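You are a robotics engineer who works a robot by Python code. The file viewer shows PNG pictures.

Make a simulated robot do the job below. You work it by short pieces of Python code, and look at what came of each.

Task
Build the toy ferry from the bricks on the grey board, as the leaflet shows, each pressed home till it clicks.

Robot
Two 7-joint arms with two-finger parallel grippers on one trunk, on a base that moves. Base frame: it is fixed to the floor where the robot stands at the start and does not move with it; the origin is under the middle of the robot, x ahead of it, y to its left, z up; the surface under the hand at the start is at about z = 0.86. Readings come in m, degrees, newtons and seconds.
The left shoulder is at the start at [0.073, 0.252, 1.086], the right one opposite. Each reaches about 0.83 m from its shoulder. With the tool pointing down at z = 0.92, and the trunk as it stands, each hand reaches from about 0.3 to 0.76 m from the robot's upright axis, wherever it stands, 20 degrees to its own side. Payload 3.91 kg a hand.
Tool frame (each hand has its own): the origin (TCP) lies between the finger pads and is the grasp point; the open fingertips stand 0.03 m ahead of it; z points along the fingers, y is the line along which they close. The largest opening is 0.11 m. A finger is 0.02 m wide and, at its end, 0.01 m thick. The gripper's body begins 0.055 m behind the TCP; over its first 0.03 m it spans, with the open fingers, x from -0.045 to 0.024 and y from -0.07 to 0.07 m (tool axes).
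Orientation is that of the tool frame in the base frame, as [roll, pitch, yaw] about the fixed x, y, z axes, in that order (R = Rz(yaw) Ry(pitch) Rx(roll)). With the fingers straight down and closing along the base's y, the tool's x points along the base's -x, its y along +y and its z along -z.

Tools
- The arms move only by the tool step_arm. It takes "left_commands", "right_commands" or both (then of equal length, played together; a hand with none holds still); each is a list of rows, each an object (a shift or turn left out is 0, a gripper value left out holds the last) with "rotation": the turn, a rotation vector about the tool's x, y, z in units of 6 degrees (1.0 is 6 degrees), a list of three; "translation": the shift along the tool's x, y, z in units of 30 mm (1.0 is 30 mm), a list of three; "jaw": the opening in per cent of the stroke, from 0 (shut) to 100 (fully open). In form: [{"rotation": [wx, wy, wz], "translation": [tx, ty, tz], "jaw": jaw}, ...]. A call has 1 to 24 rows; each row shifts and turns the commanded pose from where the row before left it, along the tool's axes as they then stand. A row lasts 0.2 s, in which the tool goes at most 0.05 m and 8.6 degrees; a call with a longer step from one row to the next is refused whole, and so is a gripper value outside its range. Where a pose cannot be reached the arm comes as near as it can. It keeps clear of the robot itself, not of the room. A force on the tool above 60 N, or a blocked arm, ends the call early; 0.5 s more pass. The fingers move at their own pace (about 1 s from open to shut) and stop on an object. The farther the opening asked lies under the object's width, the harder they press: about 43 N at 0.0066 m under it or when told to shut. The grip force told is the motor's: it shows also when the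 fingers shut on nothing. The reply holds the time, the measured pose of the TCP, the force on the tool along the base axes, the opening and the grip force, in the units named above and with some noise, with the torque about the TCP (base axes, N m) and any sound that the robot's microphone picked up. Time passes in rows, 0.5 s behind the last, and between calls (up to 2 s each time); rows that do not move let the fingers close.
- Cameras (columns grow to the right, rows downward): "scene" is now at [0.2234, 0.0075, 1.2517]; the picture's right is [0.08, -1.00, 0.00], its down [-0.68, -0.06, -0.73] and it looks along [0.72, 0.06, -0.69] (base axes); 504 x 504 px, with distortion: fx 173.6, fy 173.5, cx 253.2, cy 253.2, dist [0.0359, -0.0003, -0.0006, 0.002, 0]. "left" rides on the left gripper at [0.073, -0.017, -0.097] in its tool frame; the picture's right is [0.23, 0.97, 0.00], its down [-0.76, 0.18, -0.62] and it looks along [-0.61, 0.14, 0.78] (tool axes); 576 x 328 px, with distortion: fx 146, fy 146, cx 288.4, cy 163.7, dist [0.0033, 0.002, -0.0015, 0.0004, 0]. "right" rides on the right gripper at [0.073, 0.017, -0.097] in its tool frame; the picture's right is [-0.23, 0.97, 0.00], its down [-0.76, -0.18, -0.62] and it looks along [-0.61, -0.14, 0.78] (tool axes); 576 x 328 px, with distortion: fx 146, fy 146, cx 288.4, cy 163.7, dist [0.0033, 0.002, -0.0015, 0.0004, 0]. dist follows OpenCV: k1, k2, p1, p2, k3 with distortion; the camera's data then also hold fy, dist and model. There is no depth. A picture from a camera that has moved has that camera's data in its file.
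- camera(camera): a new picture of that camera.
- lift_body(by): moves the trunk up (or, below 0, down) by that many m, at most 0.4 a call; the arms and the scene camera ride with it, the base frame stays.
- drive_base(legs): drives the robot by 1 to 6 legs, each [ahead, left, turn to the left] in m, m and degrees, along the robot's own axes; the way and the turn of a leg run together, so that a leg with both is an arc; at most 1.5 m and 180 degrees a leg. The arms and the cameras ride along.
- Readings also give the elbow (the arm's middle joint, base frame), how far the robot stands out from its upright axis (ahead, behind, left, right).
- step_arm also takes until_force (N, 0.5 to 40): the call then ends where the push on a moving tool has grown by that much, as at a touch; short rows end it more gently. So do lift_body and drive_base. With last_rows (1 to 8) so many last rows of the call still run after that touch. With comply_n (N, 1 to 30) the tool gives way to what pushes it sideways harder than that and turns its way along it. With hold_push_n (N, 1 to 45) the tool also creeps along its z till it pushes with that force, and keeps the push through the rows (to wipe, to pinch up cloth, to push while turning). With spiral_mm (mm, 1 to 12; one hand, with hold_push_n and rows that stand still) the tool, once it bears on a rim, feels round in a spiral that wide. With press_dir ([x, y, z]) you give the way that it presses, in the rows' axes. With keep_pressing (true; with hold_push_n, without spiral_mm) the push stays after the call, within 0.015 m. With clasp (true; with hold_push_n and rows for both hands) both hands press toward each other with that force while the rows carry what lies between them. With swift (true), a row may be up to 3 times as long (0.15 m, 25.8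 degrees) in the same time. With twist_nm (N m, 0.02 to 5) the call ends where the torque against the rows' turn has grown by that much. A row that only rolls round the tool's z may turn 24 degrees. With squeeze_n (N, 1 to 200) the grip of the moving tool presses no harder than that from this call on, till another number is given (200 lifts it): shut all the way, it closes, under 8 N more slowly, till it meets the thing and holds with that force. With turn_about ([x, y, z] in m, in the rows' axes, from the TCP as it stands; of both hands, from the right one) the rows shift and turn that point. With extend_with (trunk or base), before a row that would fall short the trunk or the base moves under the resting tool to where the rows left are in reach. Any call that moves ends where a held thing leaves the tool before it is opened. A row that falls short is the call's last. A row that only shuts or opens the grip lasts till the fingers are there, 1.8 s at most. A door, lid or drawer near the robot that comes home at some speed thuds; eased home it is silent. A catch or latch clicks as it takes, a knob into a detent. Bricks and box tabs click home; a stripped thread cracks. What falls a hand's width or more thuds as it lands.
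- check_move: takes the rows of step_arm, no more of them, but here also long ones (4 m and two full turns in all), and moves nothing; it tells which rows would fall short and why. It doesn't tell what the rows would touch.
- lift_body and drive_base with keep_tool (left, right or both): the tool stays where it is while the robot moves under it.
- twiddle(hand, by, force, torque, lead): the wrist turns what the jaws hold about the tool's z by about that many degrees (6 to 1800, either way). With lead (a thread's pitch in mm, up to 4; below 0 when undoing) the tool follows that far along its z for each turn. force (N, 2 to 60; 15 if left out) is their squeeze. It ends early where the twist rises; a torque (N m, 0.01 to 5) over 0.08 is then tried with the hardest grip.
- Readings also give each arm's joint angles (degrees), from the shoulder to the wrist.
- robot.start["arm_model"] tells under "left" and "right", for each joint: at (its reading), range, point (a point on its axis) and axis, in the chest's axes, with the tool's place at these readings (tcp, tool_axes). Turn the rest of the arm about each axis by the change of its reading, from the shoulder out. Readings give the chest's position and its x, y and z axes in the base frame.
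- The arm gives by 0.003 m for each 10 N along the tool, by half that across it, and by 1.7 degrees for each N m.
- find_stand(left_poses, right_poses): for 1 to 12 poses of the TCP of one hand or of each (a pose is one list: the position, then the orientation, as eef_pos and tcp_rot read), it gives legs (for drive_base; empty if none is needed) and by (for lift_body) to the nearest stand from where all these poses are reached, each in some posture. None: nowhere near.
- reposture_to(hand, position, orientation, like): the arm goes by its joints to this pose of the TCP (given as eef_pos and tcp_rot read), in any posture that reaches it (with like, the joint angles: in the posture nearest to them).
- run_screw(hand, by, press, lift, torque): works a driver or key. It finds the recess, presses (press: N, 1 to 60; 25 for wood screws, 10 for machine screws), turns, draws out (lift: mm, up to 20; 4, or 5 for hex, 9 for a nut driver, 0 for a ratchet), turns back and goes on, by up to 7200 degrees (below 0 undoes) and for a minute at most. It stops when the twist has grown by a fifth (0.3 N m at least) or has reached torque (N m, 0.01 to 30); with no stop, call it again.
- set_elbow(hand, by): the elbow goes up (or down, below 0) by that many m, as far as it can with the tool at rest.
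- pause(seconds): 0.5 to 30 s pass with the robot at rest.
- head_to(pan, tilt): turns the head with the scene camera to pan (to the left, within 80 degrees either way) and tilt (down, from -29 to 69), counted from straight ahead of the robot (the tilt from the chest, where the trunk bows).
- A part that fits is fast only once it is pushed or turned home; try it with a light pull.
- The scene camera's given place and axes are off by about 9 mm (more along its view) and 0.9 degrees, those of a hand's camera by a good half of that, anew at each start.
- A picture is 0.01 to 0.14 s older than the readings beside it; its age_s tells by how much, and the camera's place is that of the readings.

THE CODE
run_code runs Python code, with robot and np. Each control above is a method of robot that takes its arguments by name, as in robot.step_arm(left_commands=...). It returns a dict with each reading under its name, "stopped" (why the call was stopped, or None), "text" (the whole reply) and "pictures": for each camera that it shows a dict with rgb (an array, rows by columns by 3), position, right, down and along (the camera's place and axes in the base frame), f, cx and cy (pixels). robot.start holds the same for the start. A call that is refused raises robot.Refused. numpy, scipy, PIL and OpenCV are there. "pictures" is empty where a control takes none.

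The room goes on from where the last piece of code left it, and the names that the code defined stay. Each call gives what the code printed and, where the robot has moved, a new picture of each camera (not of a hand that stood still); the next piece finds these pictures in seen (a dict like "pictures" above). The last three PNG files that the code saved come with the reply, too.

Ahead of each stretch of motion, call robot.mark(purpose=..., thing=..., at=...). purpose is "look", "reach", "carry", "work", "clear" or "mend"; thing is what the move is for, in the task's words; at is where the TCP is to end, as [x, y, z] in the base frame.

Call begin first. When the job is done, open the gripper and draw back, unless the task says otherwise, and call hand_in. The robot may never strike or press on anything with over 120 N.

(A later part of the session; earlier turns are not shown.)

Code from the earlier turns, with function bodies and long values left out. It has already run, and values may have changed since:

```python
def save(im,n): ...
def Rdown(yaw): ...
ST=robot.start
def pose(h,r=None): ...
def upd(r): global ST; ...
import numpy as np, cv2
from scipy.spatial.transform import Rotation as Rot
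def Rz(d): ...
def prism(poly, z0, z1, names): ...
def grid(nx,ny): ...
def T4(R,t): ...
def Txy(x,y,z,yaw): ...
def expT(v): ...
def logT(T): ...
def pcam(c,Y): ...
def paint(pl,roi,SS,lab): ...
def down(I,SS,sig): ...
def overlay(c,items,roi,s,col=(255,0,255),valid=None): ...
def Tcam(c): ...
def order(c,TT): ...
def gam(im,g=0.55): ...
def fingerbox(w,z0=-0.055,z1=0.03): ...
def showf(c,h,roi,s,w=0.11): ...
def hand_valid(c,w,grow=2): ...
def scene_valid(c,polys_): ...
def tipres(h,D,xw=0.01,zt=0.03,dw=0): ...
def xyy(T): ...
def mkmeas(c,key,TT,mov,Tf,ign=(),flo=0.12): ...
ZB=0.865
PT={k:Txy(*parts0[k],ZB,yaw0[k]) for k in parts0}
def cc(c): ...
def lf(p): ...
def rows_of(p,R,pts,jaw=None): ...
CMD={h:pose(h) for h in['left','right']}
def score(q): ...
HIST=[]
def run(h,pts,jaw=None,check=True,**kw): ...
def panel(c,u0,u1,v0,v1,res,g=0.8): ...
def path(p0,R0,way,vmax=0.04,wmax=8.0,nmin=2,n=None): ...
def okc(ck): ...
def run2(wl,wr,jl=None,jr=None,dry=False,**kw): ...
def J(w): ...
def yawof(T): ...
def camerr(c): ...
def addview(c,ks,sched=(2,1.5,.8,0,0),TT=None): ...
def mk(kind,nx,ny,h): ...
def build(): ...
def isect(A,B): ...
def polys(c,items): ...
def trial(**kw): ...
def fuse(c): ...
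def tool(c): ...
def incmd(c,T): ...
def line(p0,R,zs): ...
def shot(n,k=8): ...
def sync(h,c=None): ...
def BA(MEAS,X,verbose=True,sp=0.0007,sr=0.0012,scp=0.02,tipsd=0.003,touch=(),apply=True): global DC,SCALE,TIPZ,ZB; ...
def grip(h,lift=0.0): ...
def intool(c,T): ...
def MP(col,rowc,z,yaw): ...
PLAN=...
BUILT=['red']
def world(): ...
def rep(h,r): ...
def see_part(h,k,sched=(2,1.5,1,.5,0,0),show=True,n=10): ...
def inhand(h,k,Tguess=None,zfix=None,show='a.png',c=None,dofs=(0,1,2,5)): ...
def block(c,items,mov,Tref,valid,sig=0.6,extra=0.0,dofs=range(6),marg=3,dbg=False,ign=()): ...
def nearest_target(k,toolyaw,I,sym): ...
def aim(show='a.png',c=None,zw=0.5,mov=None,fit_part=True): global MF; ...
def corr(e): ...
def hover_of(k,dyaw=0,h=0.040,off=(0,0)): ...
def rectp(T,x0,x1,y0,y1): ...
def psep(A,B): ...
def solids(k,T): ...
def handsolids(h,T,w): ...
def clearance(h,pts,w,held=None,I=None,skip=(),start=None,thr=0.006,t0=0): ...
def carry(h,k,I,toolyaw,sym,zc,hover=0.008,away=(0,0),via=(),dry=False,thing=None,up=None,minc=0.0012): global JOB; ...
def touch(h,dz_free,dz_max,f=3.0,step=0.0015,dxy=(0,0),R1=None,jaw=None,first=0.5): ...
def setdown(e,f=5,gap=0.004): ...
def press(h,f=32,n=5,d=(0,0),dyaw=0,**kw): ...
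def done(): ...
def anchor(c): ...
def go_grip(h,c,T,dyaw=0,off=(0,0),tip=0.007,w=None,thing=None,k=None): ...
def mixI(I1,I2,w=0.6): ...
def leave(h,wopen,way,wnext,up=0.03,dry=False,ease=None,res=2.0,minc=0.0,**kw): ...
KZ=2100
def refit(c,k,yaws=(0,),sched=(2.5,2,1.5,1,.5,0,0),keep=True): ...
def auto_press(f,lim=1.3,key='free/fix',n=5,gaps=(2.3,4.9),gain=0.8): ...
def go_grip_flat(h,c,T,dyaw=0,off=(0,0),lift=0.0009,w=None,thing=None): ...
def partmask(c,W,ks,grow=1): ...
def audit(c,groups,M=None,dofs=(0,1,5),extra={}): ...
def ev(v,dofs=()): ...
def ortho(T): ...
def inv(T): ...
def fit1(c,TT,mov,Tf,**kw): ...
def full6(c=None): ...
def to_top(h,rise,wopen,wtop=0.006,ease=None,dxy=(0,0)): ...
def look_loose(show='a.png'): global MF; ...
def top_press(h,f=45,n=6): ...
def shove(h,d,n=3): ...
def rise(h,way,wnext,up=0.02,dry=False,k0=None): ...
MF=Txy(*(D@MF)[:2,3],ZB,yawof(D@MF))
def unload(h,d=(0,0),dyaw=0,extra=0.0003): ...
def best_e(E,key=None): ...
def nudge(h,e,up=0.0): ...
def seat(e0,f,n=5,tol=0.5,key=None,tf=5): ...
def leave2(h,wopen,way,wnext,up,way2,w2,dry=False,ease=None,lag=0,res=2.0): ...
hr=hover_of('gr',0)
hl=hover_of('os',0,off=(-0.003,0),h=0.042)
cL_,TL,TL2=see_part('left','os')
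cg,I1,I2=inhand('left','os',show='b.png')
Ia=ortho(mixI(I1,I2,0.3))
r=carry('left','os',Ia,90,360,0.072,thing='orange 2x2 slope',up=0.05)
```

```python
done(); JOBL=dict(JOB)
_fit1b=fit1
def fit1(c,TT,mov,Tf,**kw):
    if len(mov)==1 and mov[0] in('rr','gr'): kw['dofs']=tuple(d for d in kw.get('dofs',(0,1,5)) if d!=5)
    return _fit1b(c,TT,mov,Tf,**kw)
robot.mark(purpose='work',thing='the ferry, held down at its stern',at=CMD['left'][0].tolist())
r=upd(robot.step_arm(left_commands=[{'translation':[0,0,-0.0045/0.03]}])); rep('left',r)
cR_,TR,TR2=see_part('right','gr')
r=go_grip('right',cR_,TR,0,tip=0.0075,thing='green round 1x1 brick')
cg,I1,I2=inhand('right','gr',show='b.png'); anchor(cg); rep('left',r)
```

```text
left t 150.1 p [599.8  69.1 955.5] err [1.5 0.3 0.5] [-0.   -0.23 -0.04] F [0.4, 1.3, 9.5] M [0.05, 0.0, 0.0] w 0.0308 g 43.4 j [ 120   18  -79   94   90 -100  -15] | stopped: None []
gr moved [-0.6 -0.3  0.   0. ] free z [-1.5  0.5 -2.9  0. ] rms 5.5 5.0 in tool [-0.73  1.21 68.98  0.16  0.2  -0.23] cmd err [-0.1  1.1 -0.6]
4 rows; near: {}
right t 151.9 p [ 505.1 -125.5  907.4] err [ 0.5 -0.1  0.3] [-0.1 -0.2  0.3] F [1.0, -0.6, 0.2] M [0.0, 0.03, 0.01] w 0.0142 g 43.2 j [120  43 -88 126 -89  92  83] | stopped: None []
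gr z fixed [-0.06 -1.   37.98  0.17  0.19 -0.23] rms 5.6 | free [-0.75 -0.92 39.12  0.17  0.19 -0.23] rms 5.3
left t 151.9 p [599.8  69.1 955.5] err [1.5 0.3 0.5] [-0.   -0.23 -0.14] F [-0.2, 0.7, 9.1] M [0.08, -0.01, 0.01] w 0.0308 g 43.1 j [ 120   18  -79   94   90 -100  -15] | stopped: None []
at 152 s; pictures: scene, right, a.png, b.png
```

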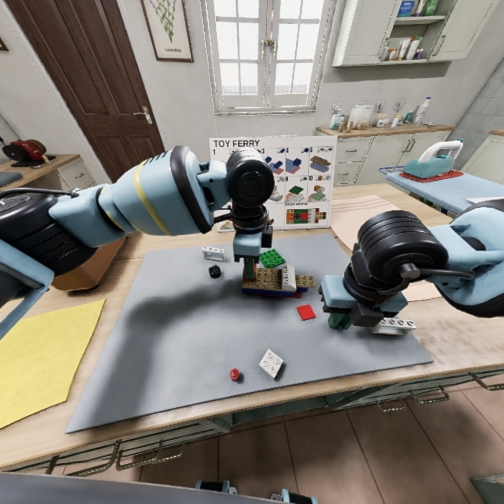

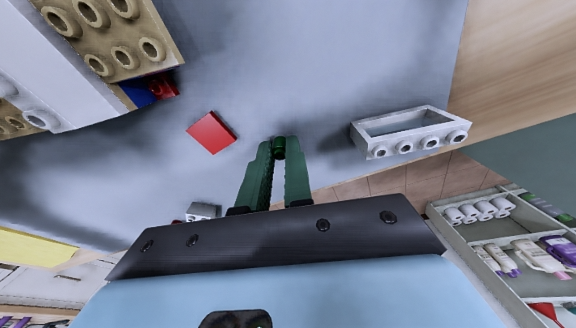

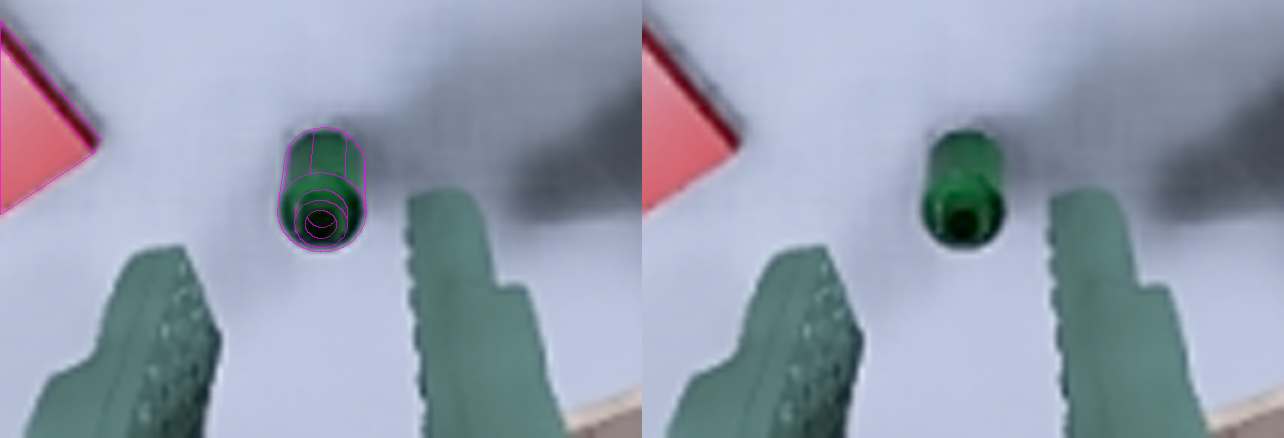

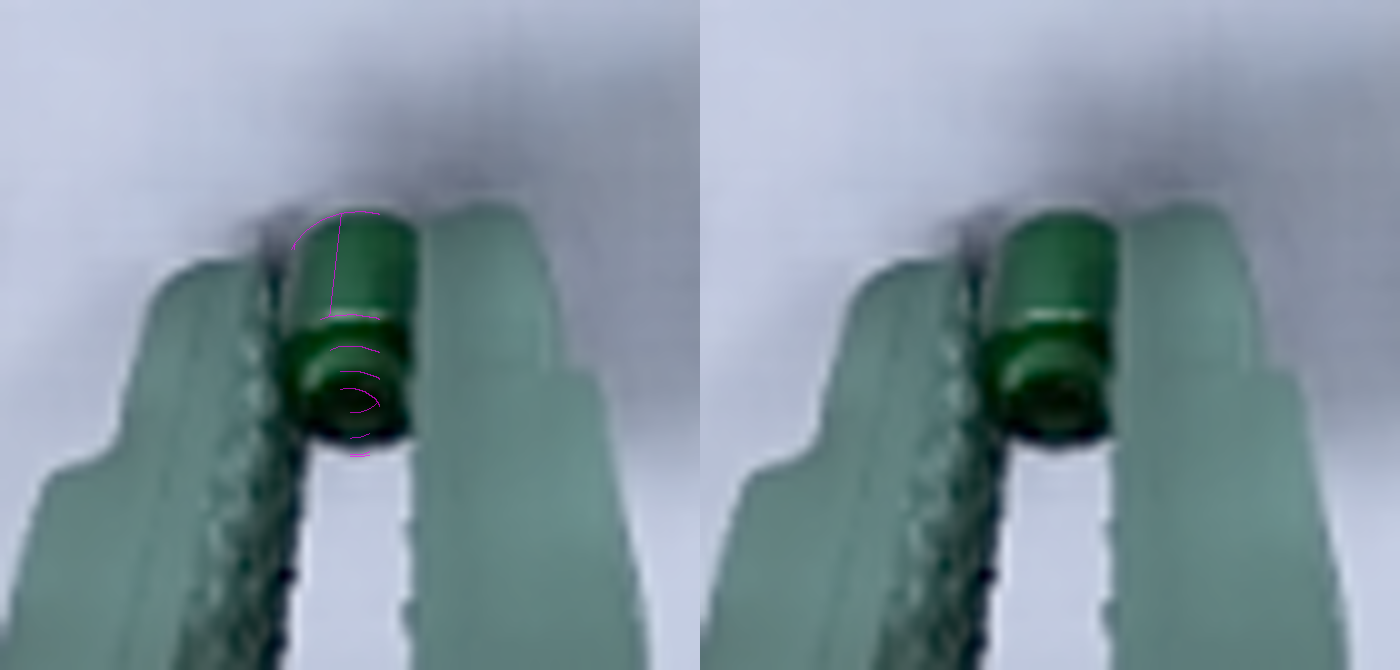

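```python
def boardz(c,ks):
    out=[]
    for k in ks:
        W=world(); mov=BUILT if k=='model' else [k]; Tf=MF if k=='model' else W[k]
        D,b=fit1(c,W,mov,Tf,sched=(1.5,1,.5,0))
        if D is None: continue
        W={q:(D@T if q in mov else T) for q,T in W.items()}; Tf=D@Tf
        D,b=fit1(c,W,mov,Tf,dofs=(0,1,2,5),sched=(.5,0,0,0)); out.append((k,round(((D@Tf)[2,3]-ZB)*1e3,2),round(b['ex'],2)))
    return out
print(boardz(cg,['model','wB','rt']))
def round_inhand(c,k,z,x=0.0,show='b.png'):
    h=c['name']; c2=dict(c); c2['valid']=hand_valid(c,c['w']+0.001,grow=1); R=tool(c)[:3,:3]
    I=T4(R.T@Rz(yawof(tool(c))),[x,0.0,z]); W=world(); W[k]=tool(c)@I
    D,b=fit1(c2,W,[k],W[k],dofs=(0,),sched=(1,.5,0,0,0)); W[k]=D@W[k]; print(k,intool(c,W[k]),'ex %.2f'%b['ex'])
    if show:
        x0,y0,x1,y1=b['roi']; roi=(x0-12,y0-6,x1+12,y1+6); c3=dict(c); c3['rgb']=gam(c['rgb'],0.6)
        save(np.hstack([overlay(c3,order(c,W),roi,14),overlay(c3,[],roi,14)]),show)
    return ortho(inv(tool(c))@W[k])
Ig=round_inhand(cg,'gr',0.0378)
```

```text
[('model', np.float64(0.03), np.float64(0.83)), ('wB', np.float64(-0.97), np.float64(0.7)), ('rt', np.float64(-1.64), np.float64(0.89))]
gr [ 0.1  -0.   37.8   0.17  0.19  0.  ] ex 0.81
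at 152 s; pictures: b.png
```

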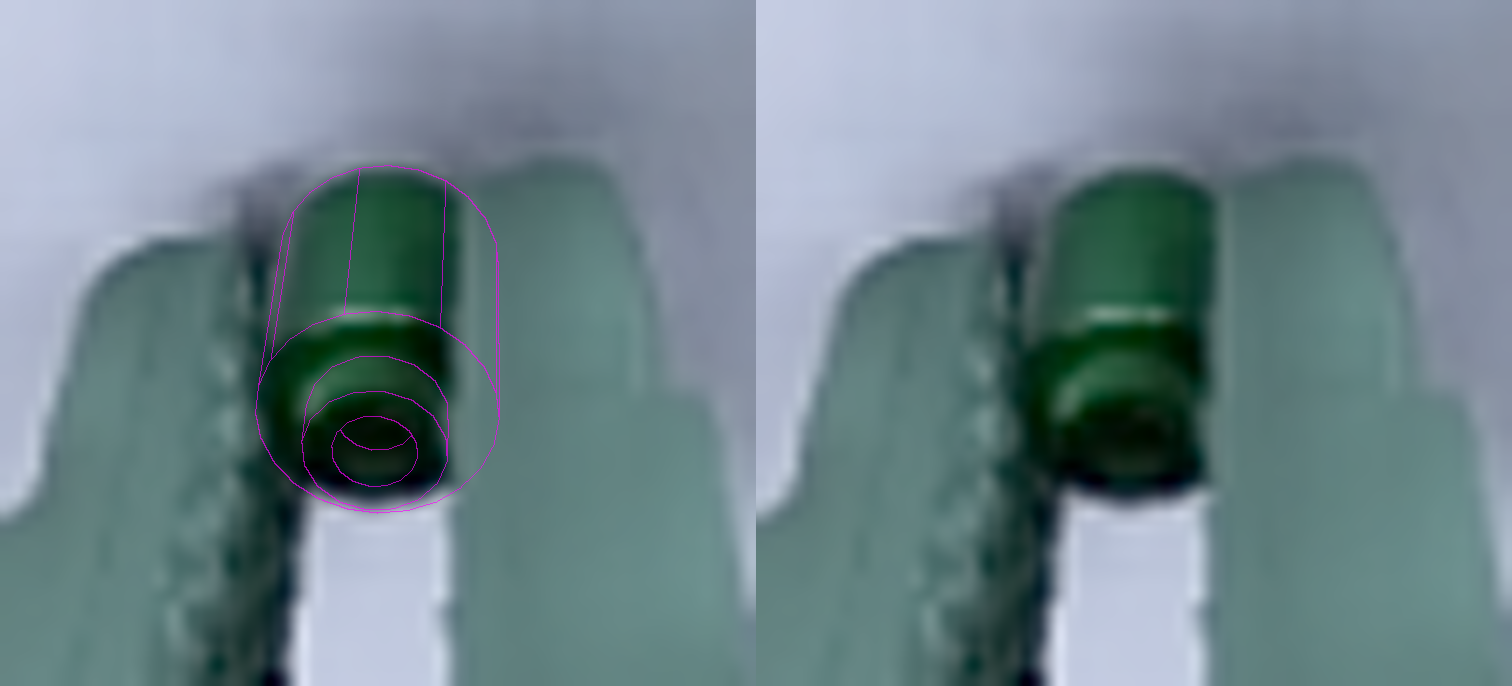

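```python
_aim=aim
def aim(show='a.png',c=None,**kw):
    if JOB['k'] in('rr','gr'):
        E=_aim(show=show,c=c,fit_part=False,**kw)
        for e in E.values(): e[3]=0
        return E
    return _aim(show=show,c=c,**kw)
r=carry('right','gr',Ig,0,90,0.050,thing='green round 1x1 brick',up=0.045); rep('left',r)
E=aim()
```

```text
7 rows; near: {('part', 't23'): (np.float64(4.0), 6)}
right t 153.8 p [589.4 -82.2 947.3] err [-0.1 -1.  -0.5] [ 0.18  0.09 -0.02] F [0.0, -0.3, -0.2] M [0.01, 0.01, -0.02] w 0.0142 g 43.0 j [124  31 -86 104 -86  95  74] | stopped: None []
left t 153.8 p [599.8  69.1 955.5] err [1.5 0.3 0.5] [-0.   -0.23 -0.14] F [-0.2, 0.3, 9.7] M [0.01, 0.02, 0.02] w 0.0308 g 43.3 j [ 119   18  -80   94   89 -100  -15] | stopped: None []
model moved [-0.58  0.47  0.    0.12] free z [ 0.14 -0.34  0.46  0.02] ex 0.74 | part [ 0.1  -0.   37.8   0.17  0.19  0.  ] [ 0.1 -0.  37.8  0. ] ex 0.00
   fix/fix target minus part [-0.65  1.36 -7.24  0.27]
   free/fix target minus part [-0.48  1.02 -6.79  0.29]
   free/free target minus part [-0.48  1.02 -6.79  0.29]
at 154 s; pictures: scene, right, a.png
```

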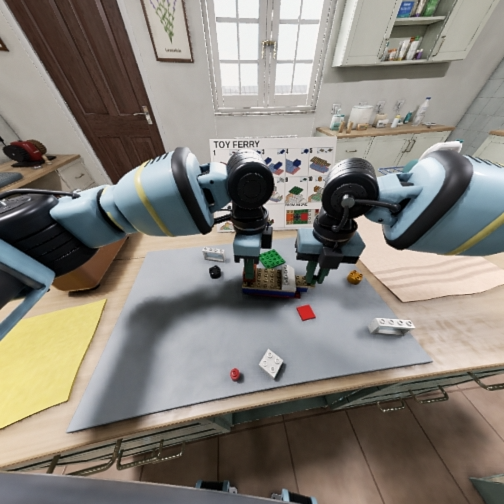

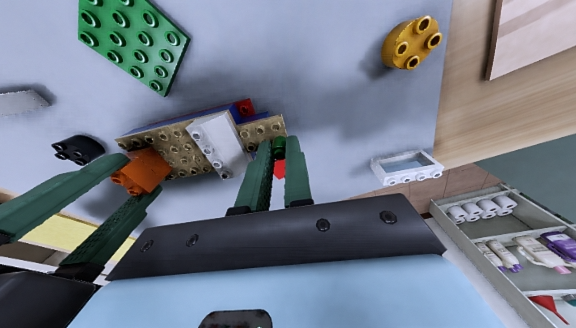

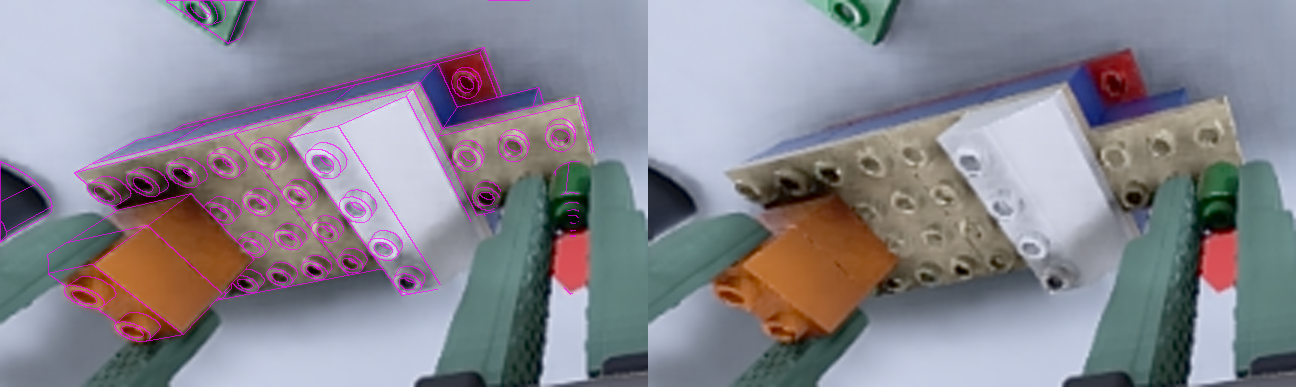

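```python
audit(JOB['c'],[['t23','b22']],extra={'gr':JOB['P']})
ok=seat([-0.55,1.1,-7.0,0],9,n=4); rep('left',ST)
```

```text
['t23', 'b22'] off plan (model axes) mm [0.22 0.12 0.  ] deg [0.   0.   0.41] ex 0.73 last [-0.01 -0.   -0.24]
right t 155.4 p [590.1 -81.2 940.9] err [ 1.2 -1.1  0. ] [ 0.18  0.09 -0.02] F [0.0, -0.3, -1.7] M [-0.02, -0.02, -0.04] w 0.0142 g 43.1 j [123  30 -86 104 -87  95  74] | stopped: stopped in row 6 (right hand): the force on the tool changed by as much as was asked; the commanded pose now lies on the row's line, as far along as the tool got []
over seat by 1.2
model moved [ 1.61 -0.52  0.   -0.02] free z [-0.17  0.4  -0.49 -0.01] ex 0.76 | part [ 0.1  -0.   37.8   0.17  0.19  0.  ] [ 0.1 -0.  37.8  0. ] ex 0.00
   fix/fix target minus part [ 0.03 -0.31 -1.46  0.27]
   free/fix target minus part [-0.15  0.09 -1.95  0.27]
   free/free target minus part [-0.15  0.09 -1.95  0.27]
NOT PRESSED: look first
left t 155.4 p [600.8  68.  953.9] err [ 2.5 -0.8 -1.1] [0.   0.07 0.06] F [0.1, 1.3, -0.4] M [-0.04, -0.03, 0.01] w 0.0308 g 42.7 j [ 119   18  -79   94   90 -100  -15] | stopped: stopped in row 6 (right hand): the force on the tool changed by as much as was asked; the commanded pose now lies on the row's line, as far along as the tool got []
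at 155 s; pictures: scene, right, a.png
```

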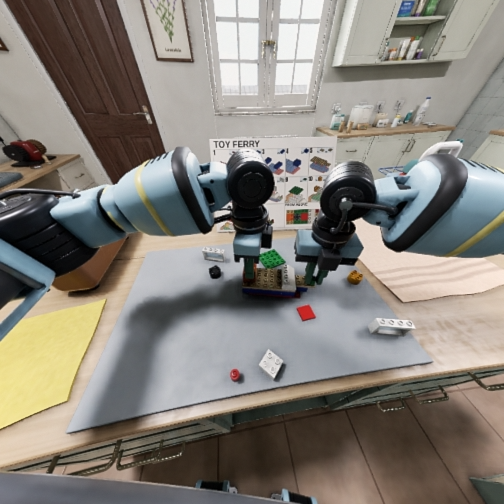

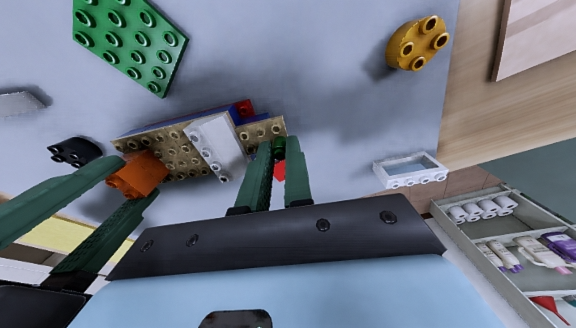

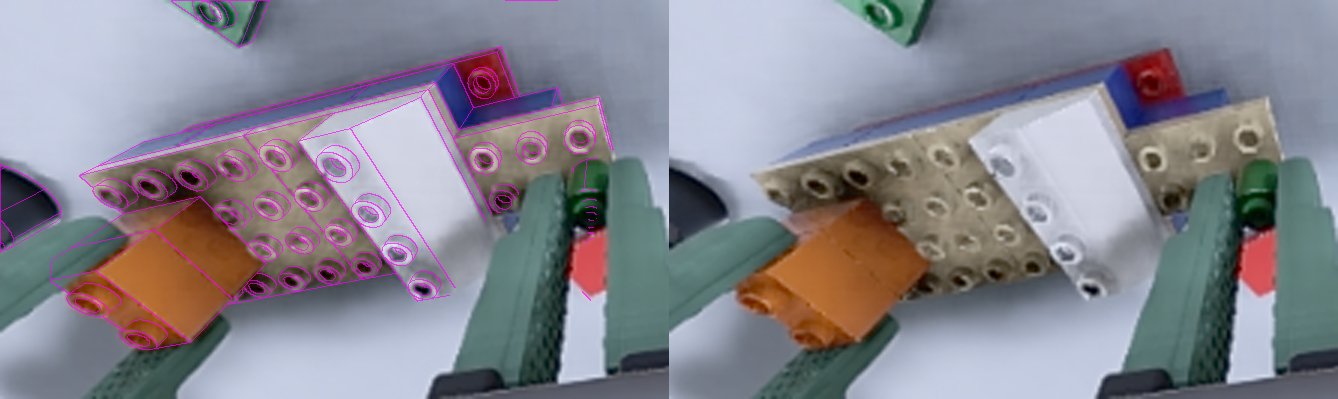

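```python
def dz_rows(ds): return [{'translation':[0,0,d/0.03]} for d in ds]
r=upd(robot.step_arm(left_commands=dz_rows([0.004,0,0,0]),right_commands=dz_rows([0,0.0035,0.0035,0]))); rep('right',r); rep('left',r); JOB['click']='click' in r['text']
E=aim(); print('over seat by %.1f'%((tool(JOB['c'])[2,3]-JOB['zseat'])*1e3))
```

```text
right t 156.4 p [590.1 -81.7 939.5] err [ 1.2 -1.6 -1.8] [-0.03 -0.11 -0.12] F [0.7, -3.8, 8.0] M [-0.06, -0.04, -0.03] w 0.0142 g 43.7 j [123  30 -86 104 -87  94  74] | stopped: None []
left t 156.4 p [600.7  67.9 953.7] err [ 2.4 -0.9 -1.3] [ 0.   -0.03  0.06] F [0.6, 1.6, 8.9] M [0.04, 0.07, -0.02] w 0.0308 g 43.2 j [ 119   18  -79   94   89 -100  -15] | stopped: None []
model moved [-0.44  0.27  0.   -0.09] free z [-0.07  0.17 -0.21  0.01] ex 0.74 | part [ 0.1  -0.   37.8   0.17  0.19  0.  ] [ 0.1 -0.  37.8  0. ] ex 0.00
   fix/fix target minus part [0.23 0.1  0.81 0.23]
   free/fix target minus part [0.18 0.26 0.6  0.24]
   free/free target minus part [0.18 0.26 0.6  0.24]
over seat by -1.0
at 156 s; pictures: scene, a.png
```

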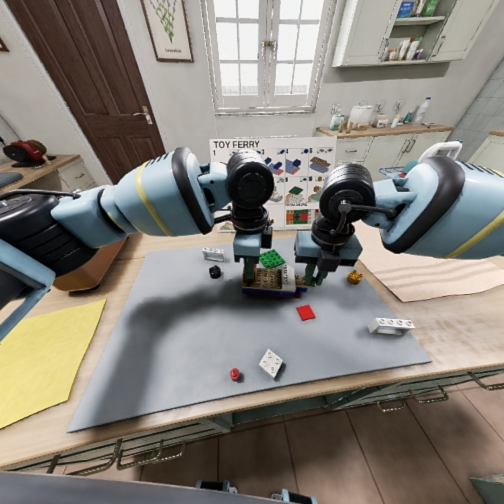

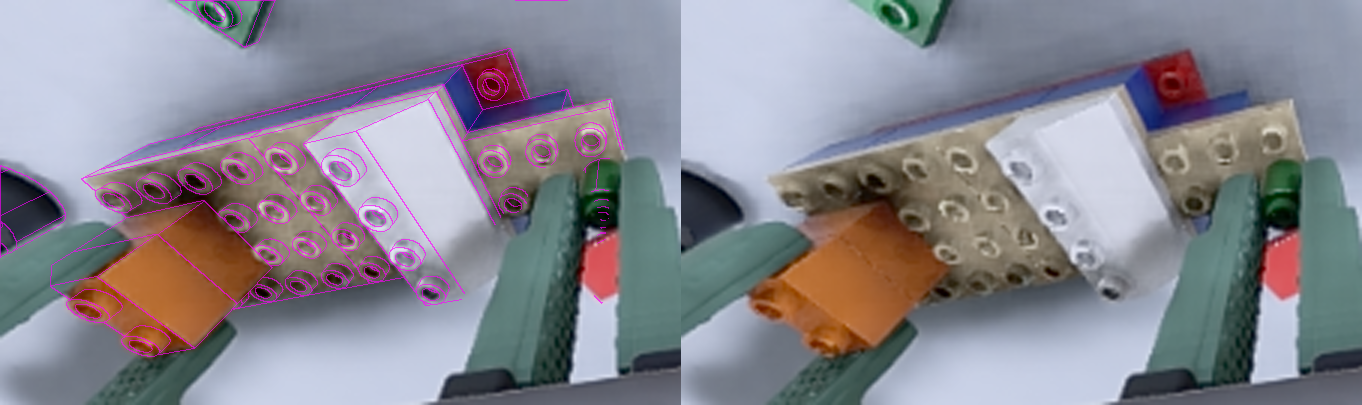

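```python
round_inhand(JOB['c'],'gr',0.0378)
r=upd(robot.step_arm(right_commands=dz_rows([0.0025,0]))); rep('right',r); rep('left',r); JOB['click']='click' in r['text']
E=aim(); print('over seat by %.1f'%((tool(JOB['c'])[2,3]-JOB['zseat'])*1e3))
```

```text
gr [ 0.19 -0.   37.8   0.24  0.31  0.  ] ex 0.84
right t 157.0 p [590.2 -80.3 938.7] err [ 1.3 -0.2 -2.6] [-0.03 -0.21 -0.32] F [-0.6, -5.0, 13.0] M [-0.08, 0.01, -0.04] w 0.0142 g 43.1 j [123  31 -86 104 -87  94  74] | stopped: None []
left t 157.0 p [600.7  67.9 953.7] err [ 2.4 -0.9 -1.3] [ 0.   -0.03  0.06] F [2.5, 2.2, 10.3] M [0.04, 0.05, -0.02] w 0.0308 g 42.6 j [ 119   18  -79   94   89 -100  -15] | stopped: None []
model moved [-0.05  0.87  0.   -0.07] free z [ 0.02 -0.07  0.08  0.02] ex 0.74 | part [ 0.1  -0.   37.8   0.17  0.19  0.  ] [ 0.1 -0.  37.8  0. ] ex 0.00
   fix/fix target minus part [0.1  0.89 0.66 0.25]
   free/fix target minus part [0.15 0.81 0.74 0.27]
   free/free target minus part [0.15 0.81 0.74 0.27]
over seat by -0.9
at 157 s; pictures: scene, b.png, a.png
```

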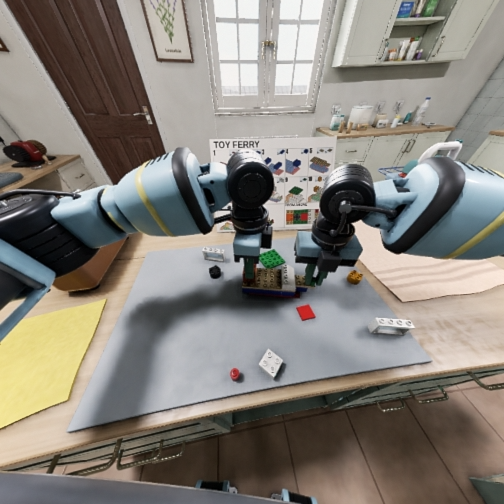

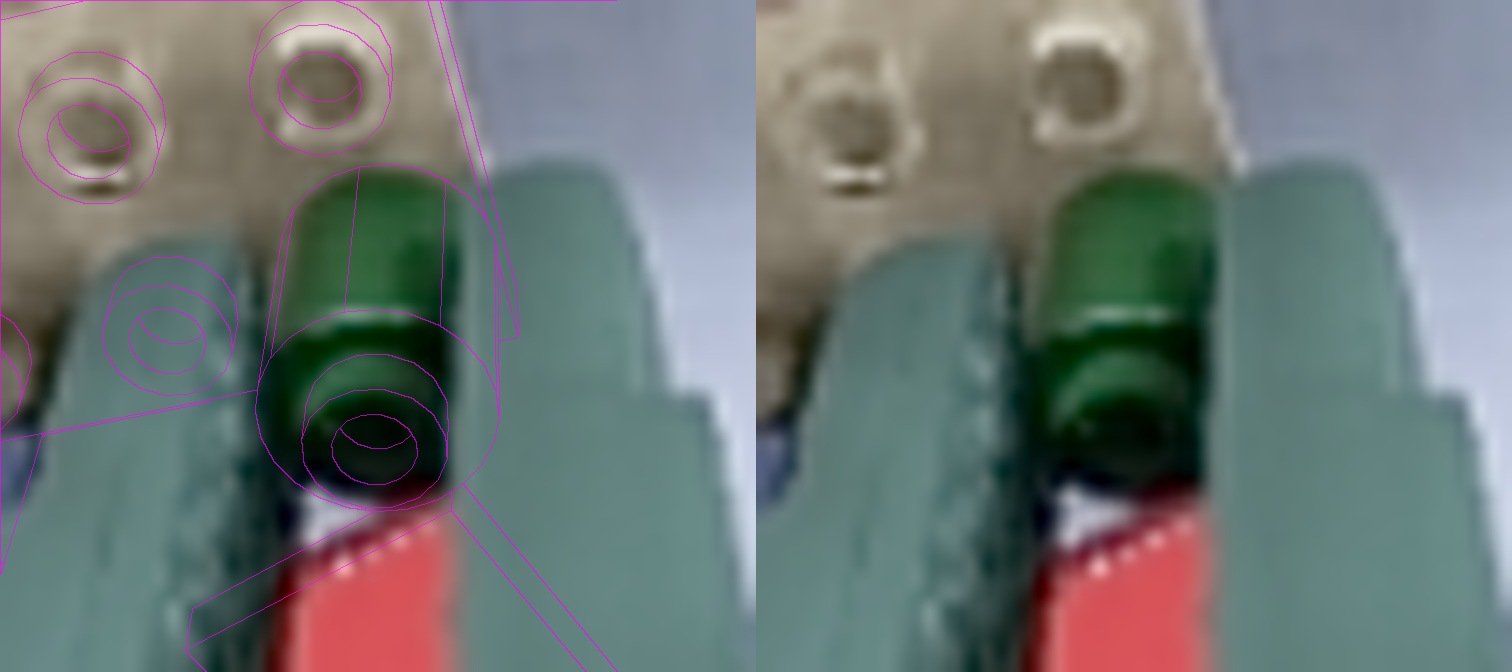

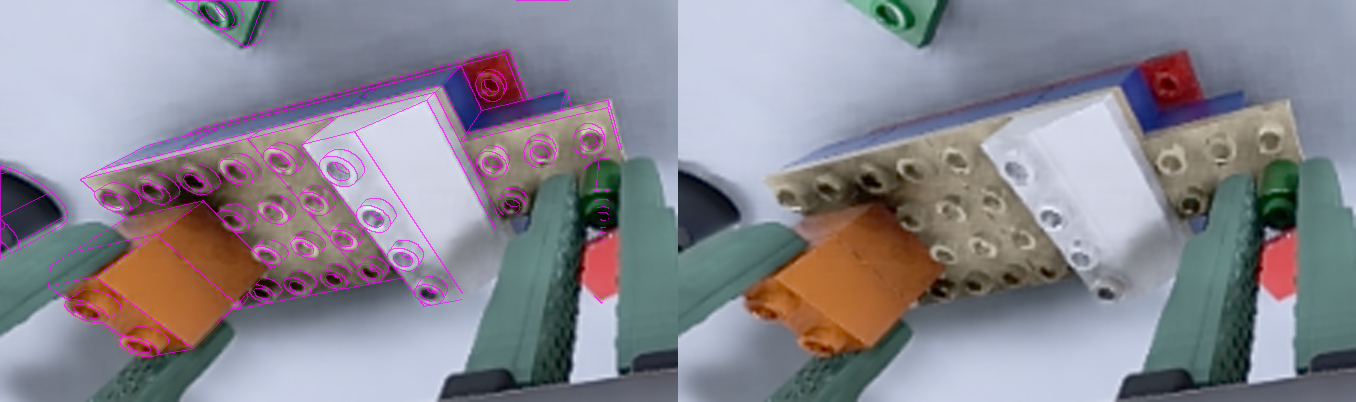

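```python
print([l for l in HIST[-1][1].split('\n') if 'heard' in l or 'stop' in l]); print(ST['text'].split('\n')[-3:]); print([k for k in ST if 'hear' in k or 'sound' in k])
c=JOB['c']; audit(c,[['t23'],['ws','tB']],dofs=(0,1,2,5),extra={'gr':JOB['P']})
W={**PT,**{k:JOB['M2']@PLAN[k] for k in BUILT},'gr':JOB['M2']@JOB['Tp']}; c3=dict(c); c3['rgb']=gam(c['rgb'],0.6); roi=(225,95,310,180)
save(np.hstack([overlay(c3,order(c,W),roi,9),overlay(c3,[],roi,9)]),'a.png')
S10=shot('scene',6); save(cv2.resize(gam(S10['rgb'][262:305,280:335],0.55),None,fx=20,fy=20,interpolation=cv2.INTER_CUBIC),'b.png')
```

```text
["stopped in row 6 (right hand): the force on the tool changed by as much as was asked; the commanded pose now lies on the row's line, as far along as the tool got"]
['chest position: [0.1542, 0.0289, 1.0999]', 'chest axes: [[0.8629, 0.0, -0.5054], [0.0001, 1.0, 0.0003], [0.5054, -0.0003, 0.8629]]', 'head pan, tilt: [4.7, 43.4]']
[]
['t23'] off plan (model axes) mm [1.56 0.27 3.14] deg [0.   0.   1.35] ex 0.60 last [0.15 0.2  0.65 1.72]
['ws', 'tB'] off plan (model axes) mm [-0.75 -0.32 -0.89] deg [ 0.    0.   -0.14] ex 0.80 last [0.01 0.01 0.   0.29]
at 157 s; pictures: a.png, b.png
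```

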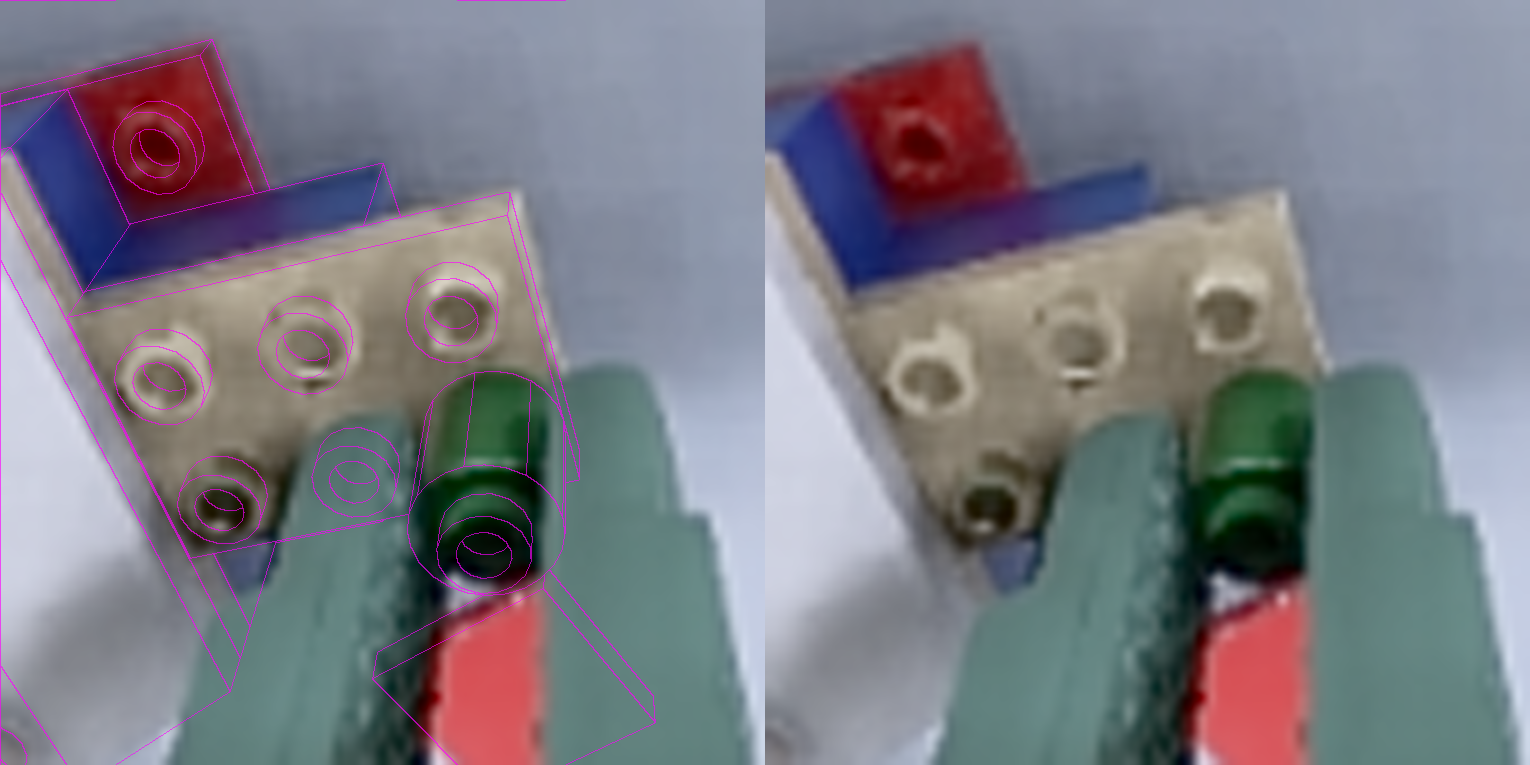

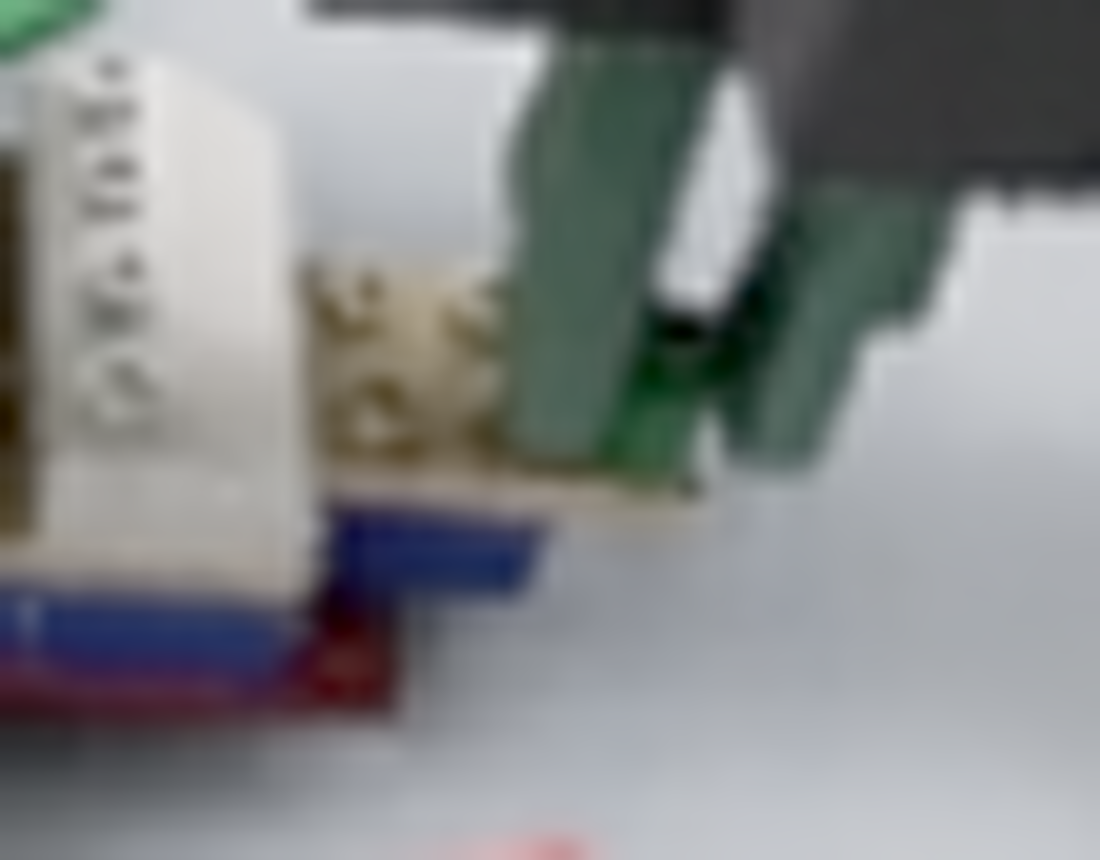

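```python
r=upd(robot.step_arm(right_commands=dz_rows([-0.0035,-0.0025,0]))); rep('right',r); rep('left',r)
def lmask(c):
    """hide the other hand's fingers in this picture"""
    o='left' if c['name']=='right' else 'right'; p,R=pose(o); T=inv(Tcam(c))@T4(R,p); w=ST[o+'_grip_width']; m=np.zeros(c['valid'].shape,np.uint8)
    for s in(-1,1):
        for B in([[x,s*(w/2+y),z] for z in(0.0,0.031) for x in(-.012,.012) for y in(-0.001,.011)],[[x,s*(w/2+y),z] for z in(0.008,-0.056) for x in(-.013,.013) for y in(-0.001,.02)]):
            Y=np.array(B)@T[:3,:3].T+T[:3,3]
            if Y[:,2].min()>0.01: cv2.fillConvexPoly(m,cv2.convexHull(np.round(pcam(c,Y)).astype(np.int32)),1)
    c['valid']=c['valid']&(1-cv2.dilate(m,np.ones((5,5),np.uint8))); return c
def bowcheck(c,k=None):
    W=world(); body=[q for q in BUILT if q not in('t23','b22','gr','rr')]
    if k: W[k]=tool(c)@JOB['I']
    D,b=fit1(c,W,BUILT,MF,sched=(1.5,1,.5,0)); M=D@MF; W.update({q:M@PLAN[q] for q in BUILT})
    c2=dict(c); c2['valid']=c['valid']&partmask(c,W,body); D,b=fit1(c2,W,BUILT,M,dofs=range(6),sched=(.5,0,0,0,0)); M=D@M; W.update({q:M@PLAN[q] for q in BUILT})
    print('hull',np.round(xyy(M),2),'tilt',np.round(Rot.from_matrix(Rz(-yawof(M))@M[:3,:3]).as_rotvec(degrees=True),2),'ex %.2f'%b['ex'])
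    audit(c,['t23'],M=M,dofs=(0,1),extra={k:W[k]} if k else {})
    if k: print('part minus seat (model axes)',np.round(((inv(M)@W[k])[:3,3]-JOB['Tp'][:3,3])*1e3,2))
    return W
W=bowcheck(lmask(c),'gr')
c=lmask(shot('right',12)); W=bowcheck(c,'gr'); c3=dict(c); c3['rgb']=gam(c['rgb'],0.6); roi=(225,95,310,180)
save(np.hstack([overlay(c3,order(c,W),roi,9),overlay(c3,[],roi,9)]),'a.png'); JOB['c']=c
```

```text
right t 157.8 p [589.5 -81.6 939.4] err [ 0.6 -1.5 -1.9] [-0.13 -0.01 -0.32] F [1.0, -2.2, 1.4] M [-0.08, -0.03, 0.02] w 0.0142 g 43.3 j [123  30 -86 104 -87  94  75] | stopped: None ['heard: pop']
left t 157.8 p [600.7  67.9 953.8] err [ 2.4 -0.9 -1.2] [ 0.   -0.03  0.06] F [0.5, 0.7, 10.4] M [0.06, 0.03, -0.01] w 0.0308 g 42.8 j [ 119   18  -79   94   89 -100  -15] | stopped: None ['heard: pop']
hull [599.52   8.04 869.74 -90.95] tilt [ 0.06  0.2  -0.  ] ex 0.77
['t23'] off plan (model axes) mm [ 1.45  0.23 -0.  ] deg [-0.  0.  0.] ex 0.65 last [0.07 0.04]
part minus seat (model axes) [ 1.17  0.01 -0.07]
hull [599.32   6.8  869.64 -90.92] tilt [-0.09  0.12  0.  ] ex 0.77
['t23'] off plan (model axes) mm [ 1.16 -0.09 -0.  ] deg [-0.  0. -0.] ex 0.69 last [0. 0.]
part minus seat (model axes) [ 0.75 -0.41 -0.06]
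at 158 s; pictures: scene, a.png
```

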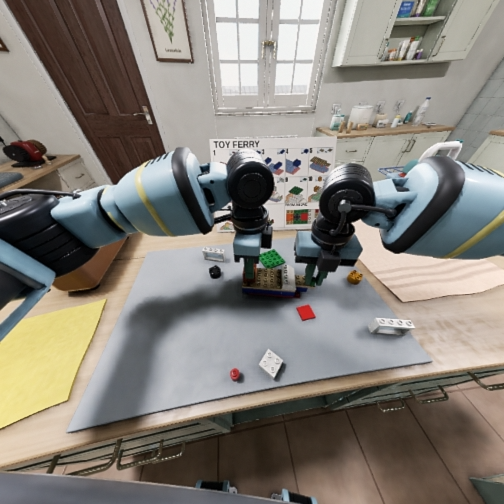

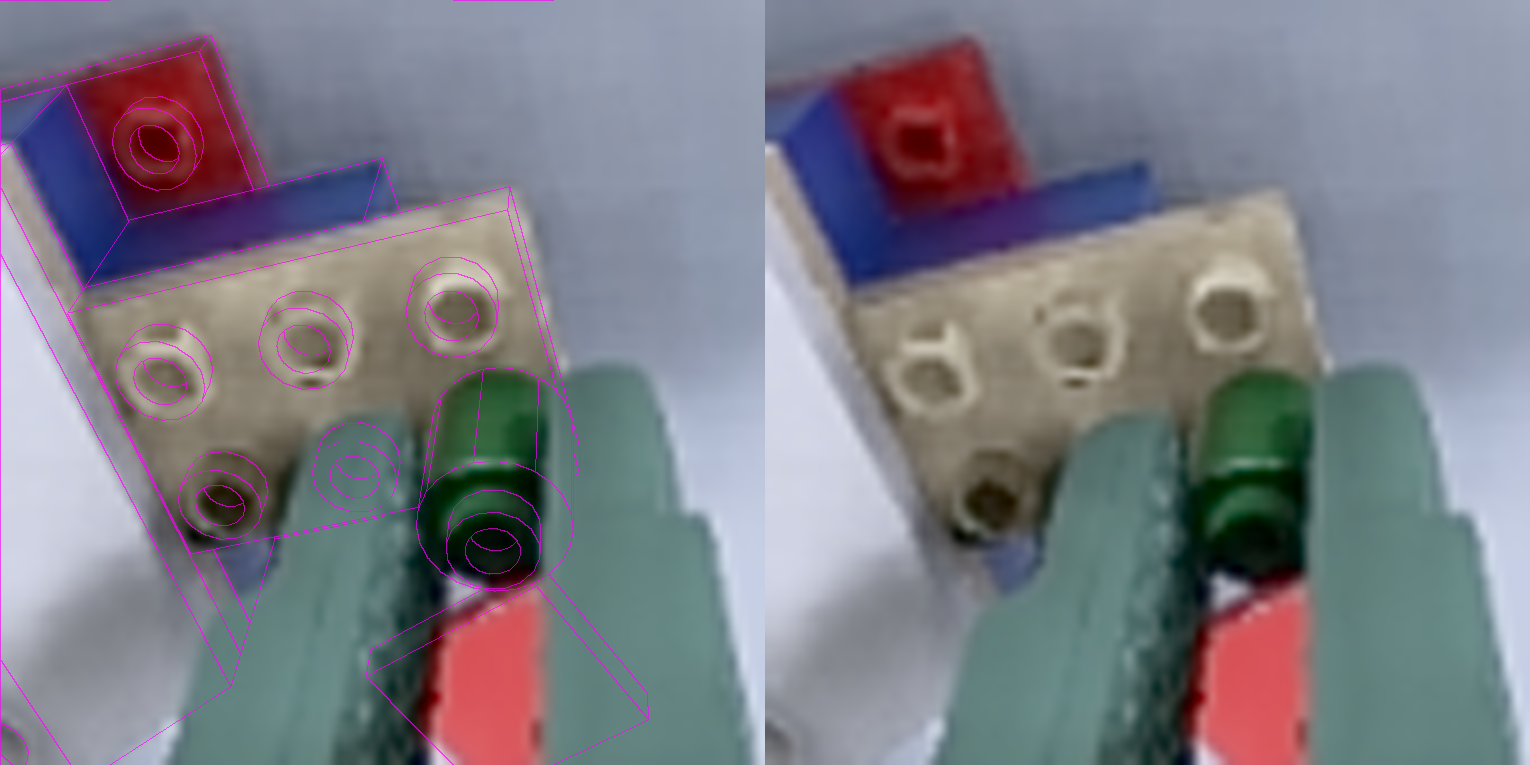

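```python
def push_model(h,aft,down,side=0.0,n=2):
    """shift the command along the model's axes (mm): toward the stern, down, to port"""
    d=MF[:3,:3]@np.array([-aft,side,-down])/1e3; R=CMD[h][1]
    rows=[{'translation':(R.T@d/n/0.03).tolist()}]*n+[{'translation':[0,0,0]}]
    r=upd(robot.step_arm(**{h+'_commands':rows})); CMD[h]=(CMD[h][0]+[d[0],d[1],0],R); HIST.append((h,r['text'])); rep(h,r); o='left' if h=='right' else 'right'; print('   other hand F',r[o+'_ft_force']); return r
def bowlook(k='gr'):
    c=lmask(shot('right',12)); W=bowcheck(c,k); c3=dict(c); c3['rgb']=gam(c['rgb'],0.6); roi=(225,95,315,180)
    save(np.hstack([overlay(c3,order(c,W),roi,9),overlay(c3,[],roi,9)]),'a.png'); JOB['c']=c
robot.mark(purpose='mend',thing='blue 2x2 brick at the bow, levered loose',at=[0.5895,-0.080,0.940])
r=push_model('right',2.2,1.0); bowlook()
```

```text
right t 158.5 p [589.5 -80.3 938.8] err [ 0.6 -2.4 -2.5] [-0.22  0.19 -0.12] F [-0.9, -6.6, 4.7] M [-0.24, 0.04, -0.02] w 0.0142 g 42.8 j [123  30 -86 104 -87  95  75] | stopped: None ['heard: click, click']
   other hand F [0.1, 3.3, 9.2]
hull [598.74   7.61 868.64 -90.89] tilt [ 0.    0.13 -0.  ] ex 0.78
['t23'] off plan (model axes) mm [ 0.51 -0.21 -0.  ] deg [ 0. -0. -0.] ex 0.69 last [-0.  0.]
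part minus seat (model axes) [ 0.02 -0.37  0.35]
at 159 s; pictures: scene, a.png
```

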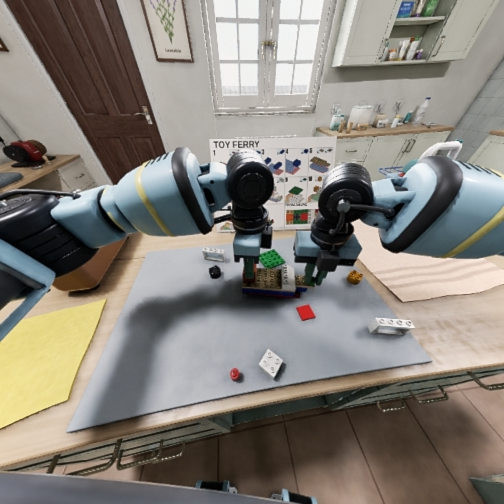

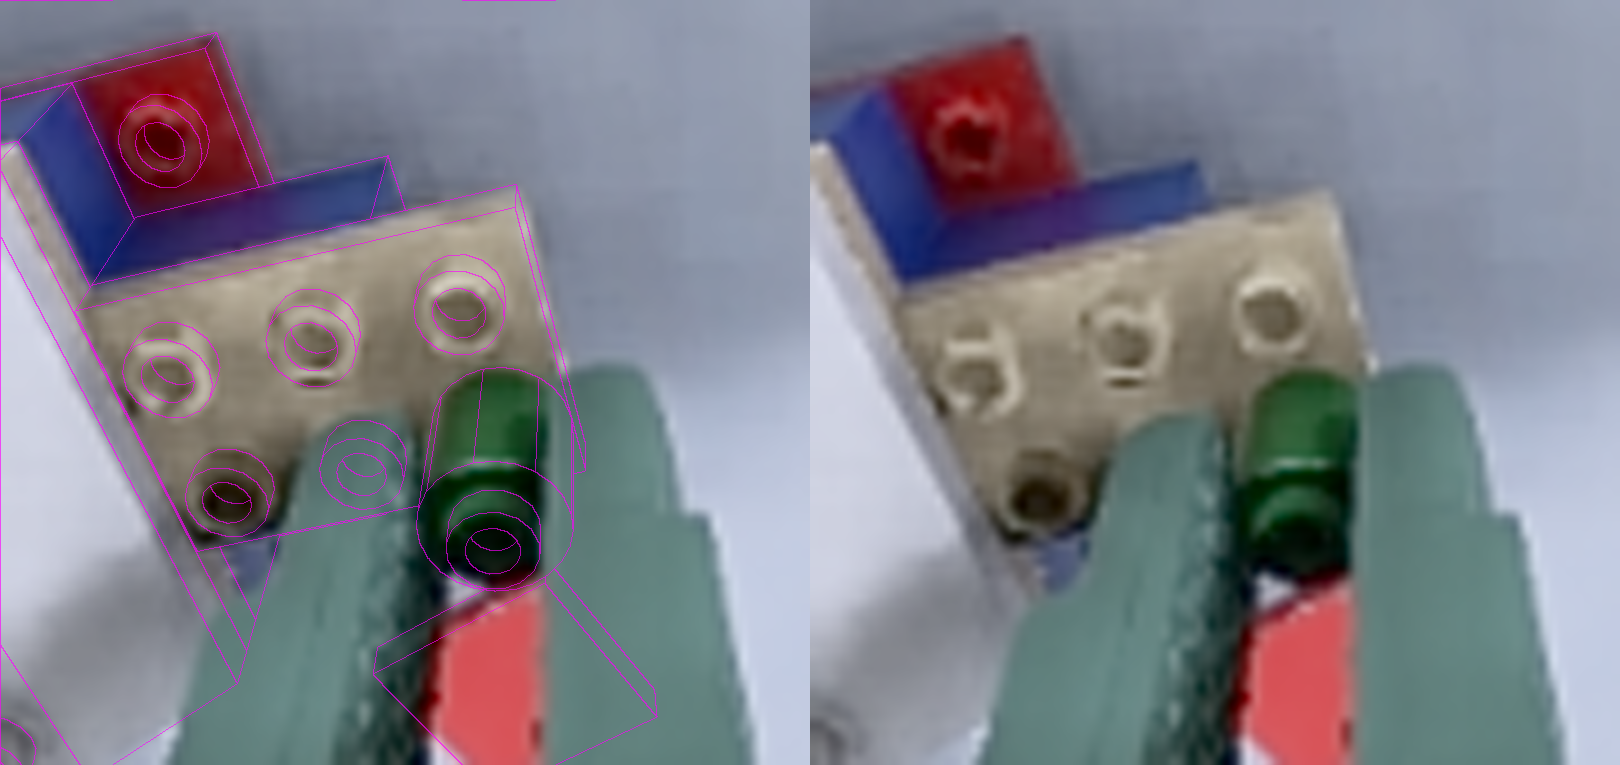

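```python
bowlook('gr')
cs=shot('scene',10); save(gam(cs['rgb'],0.8),'s.png')
cr=shot('right',8); import cv2
save(cv2.resize(gam(cr['rgb'],0.7),None,fx=2,fy=2,interpolation=cv2.INTER_CUBIC),'r.png')
```

```text
hull [598.73   7.63 868.61 -90.89] tilt [ 0.    0.12 -0.  ] ex 0.78
['t23'] off plan (model axes) mm [ 0.53 -0.2   0.  ] deg [ 0. -0.  0.] ex 0.68 last [-0. -0.]
part minus seat (model axes) [ 0.04 -0.35  0.37]
at 159 s; pictures: a.png, s.png, r.png
```

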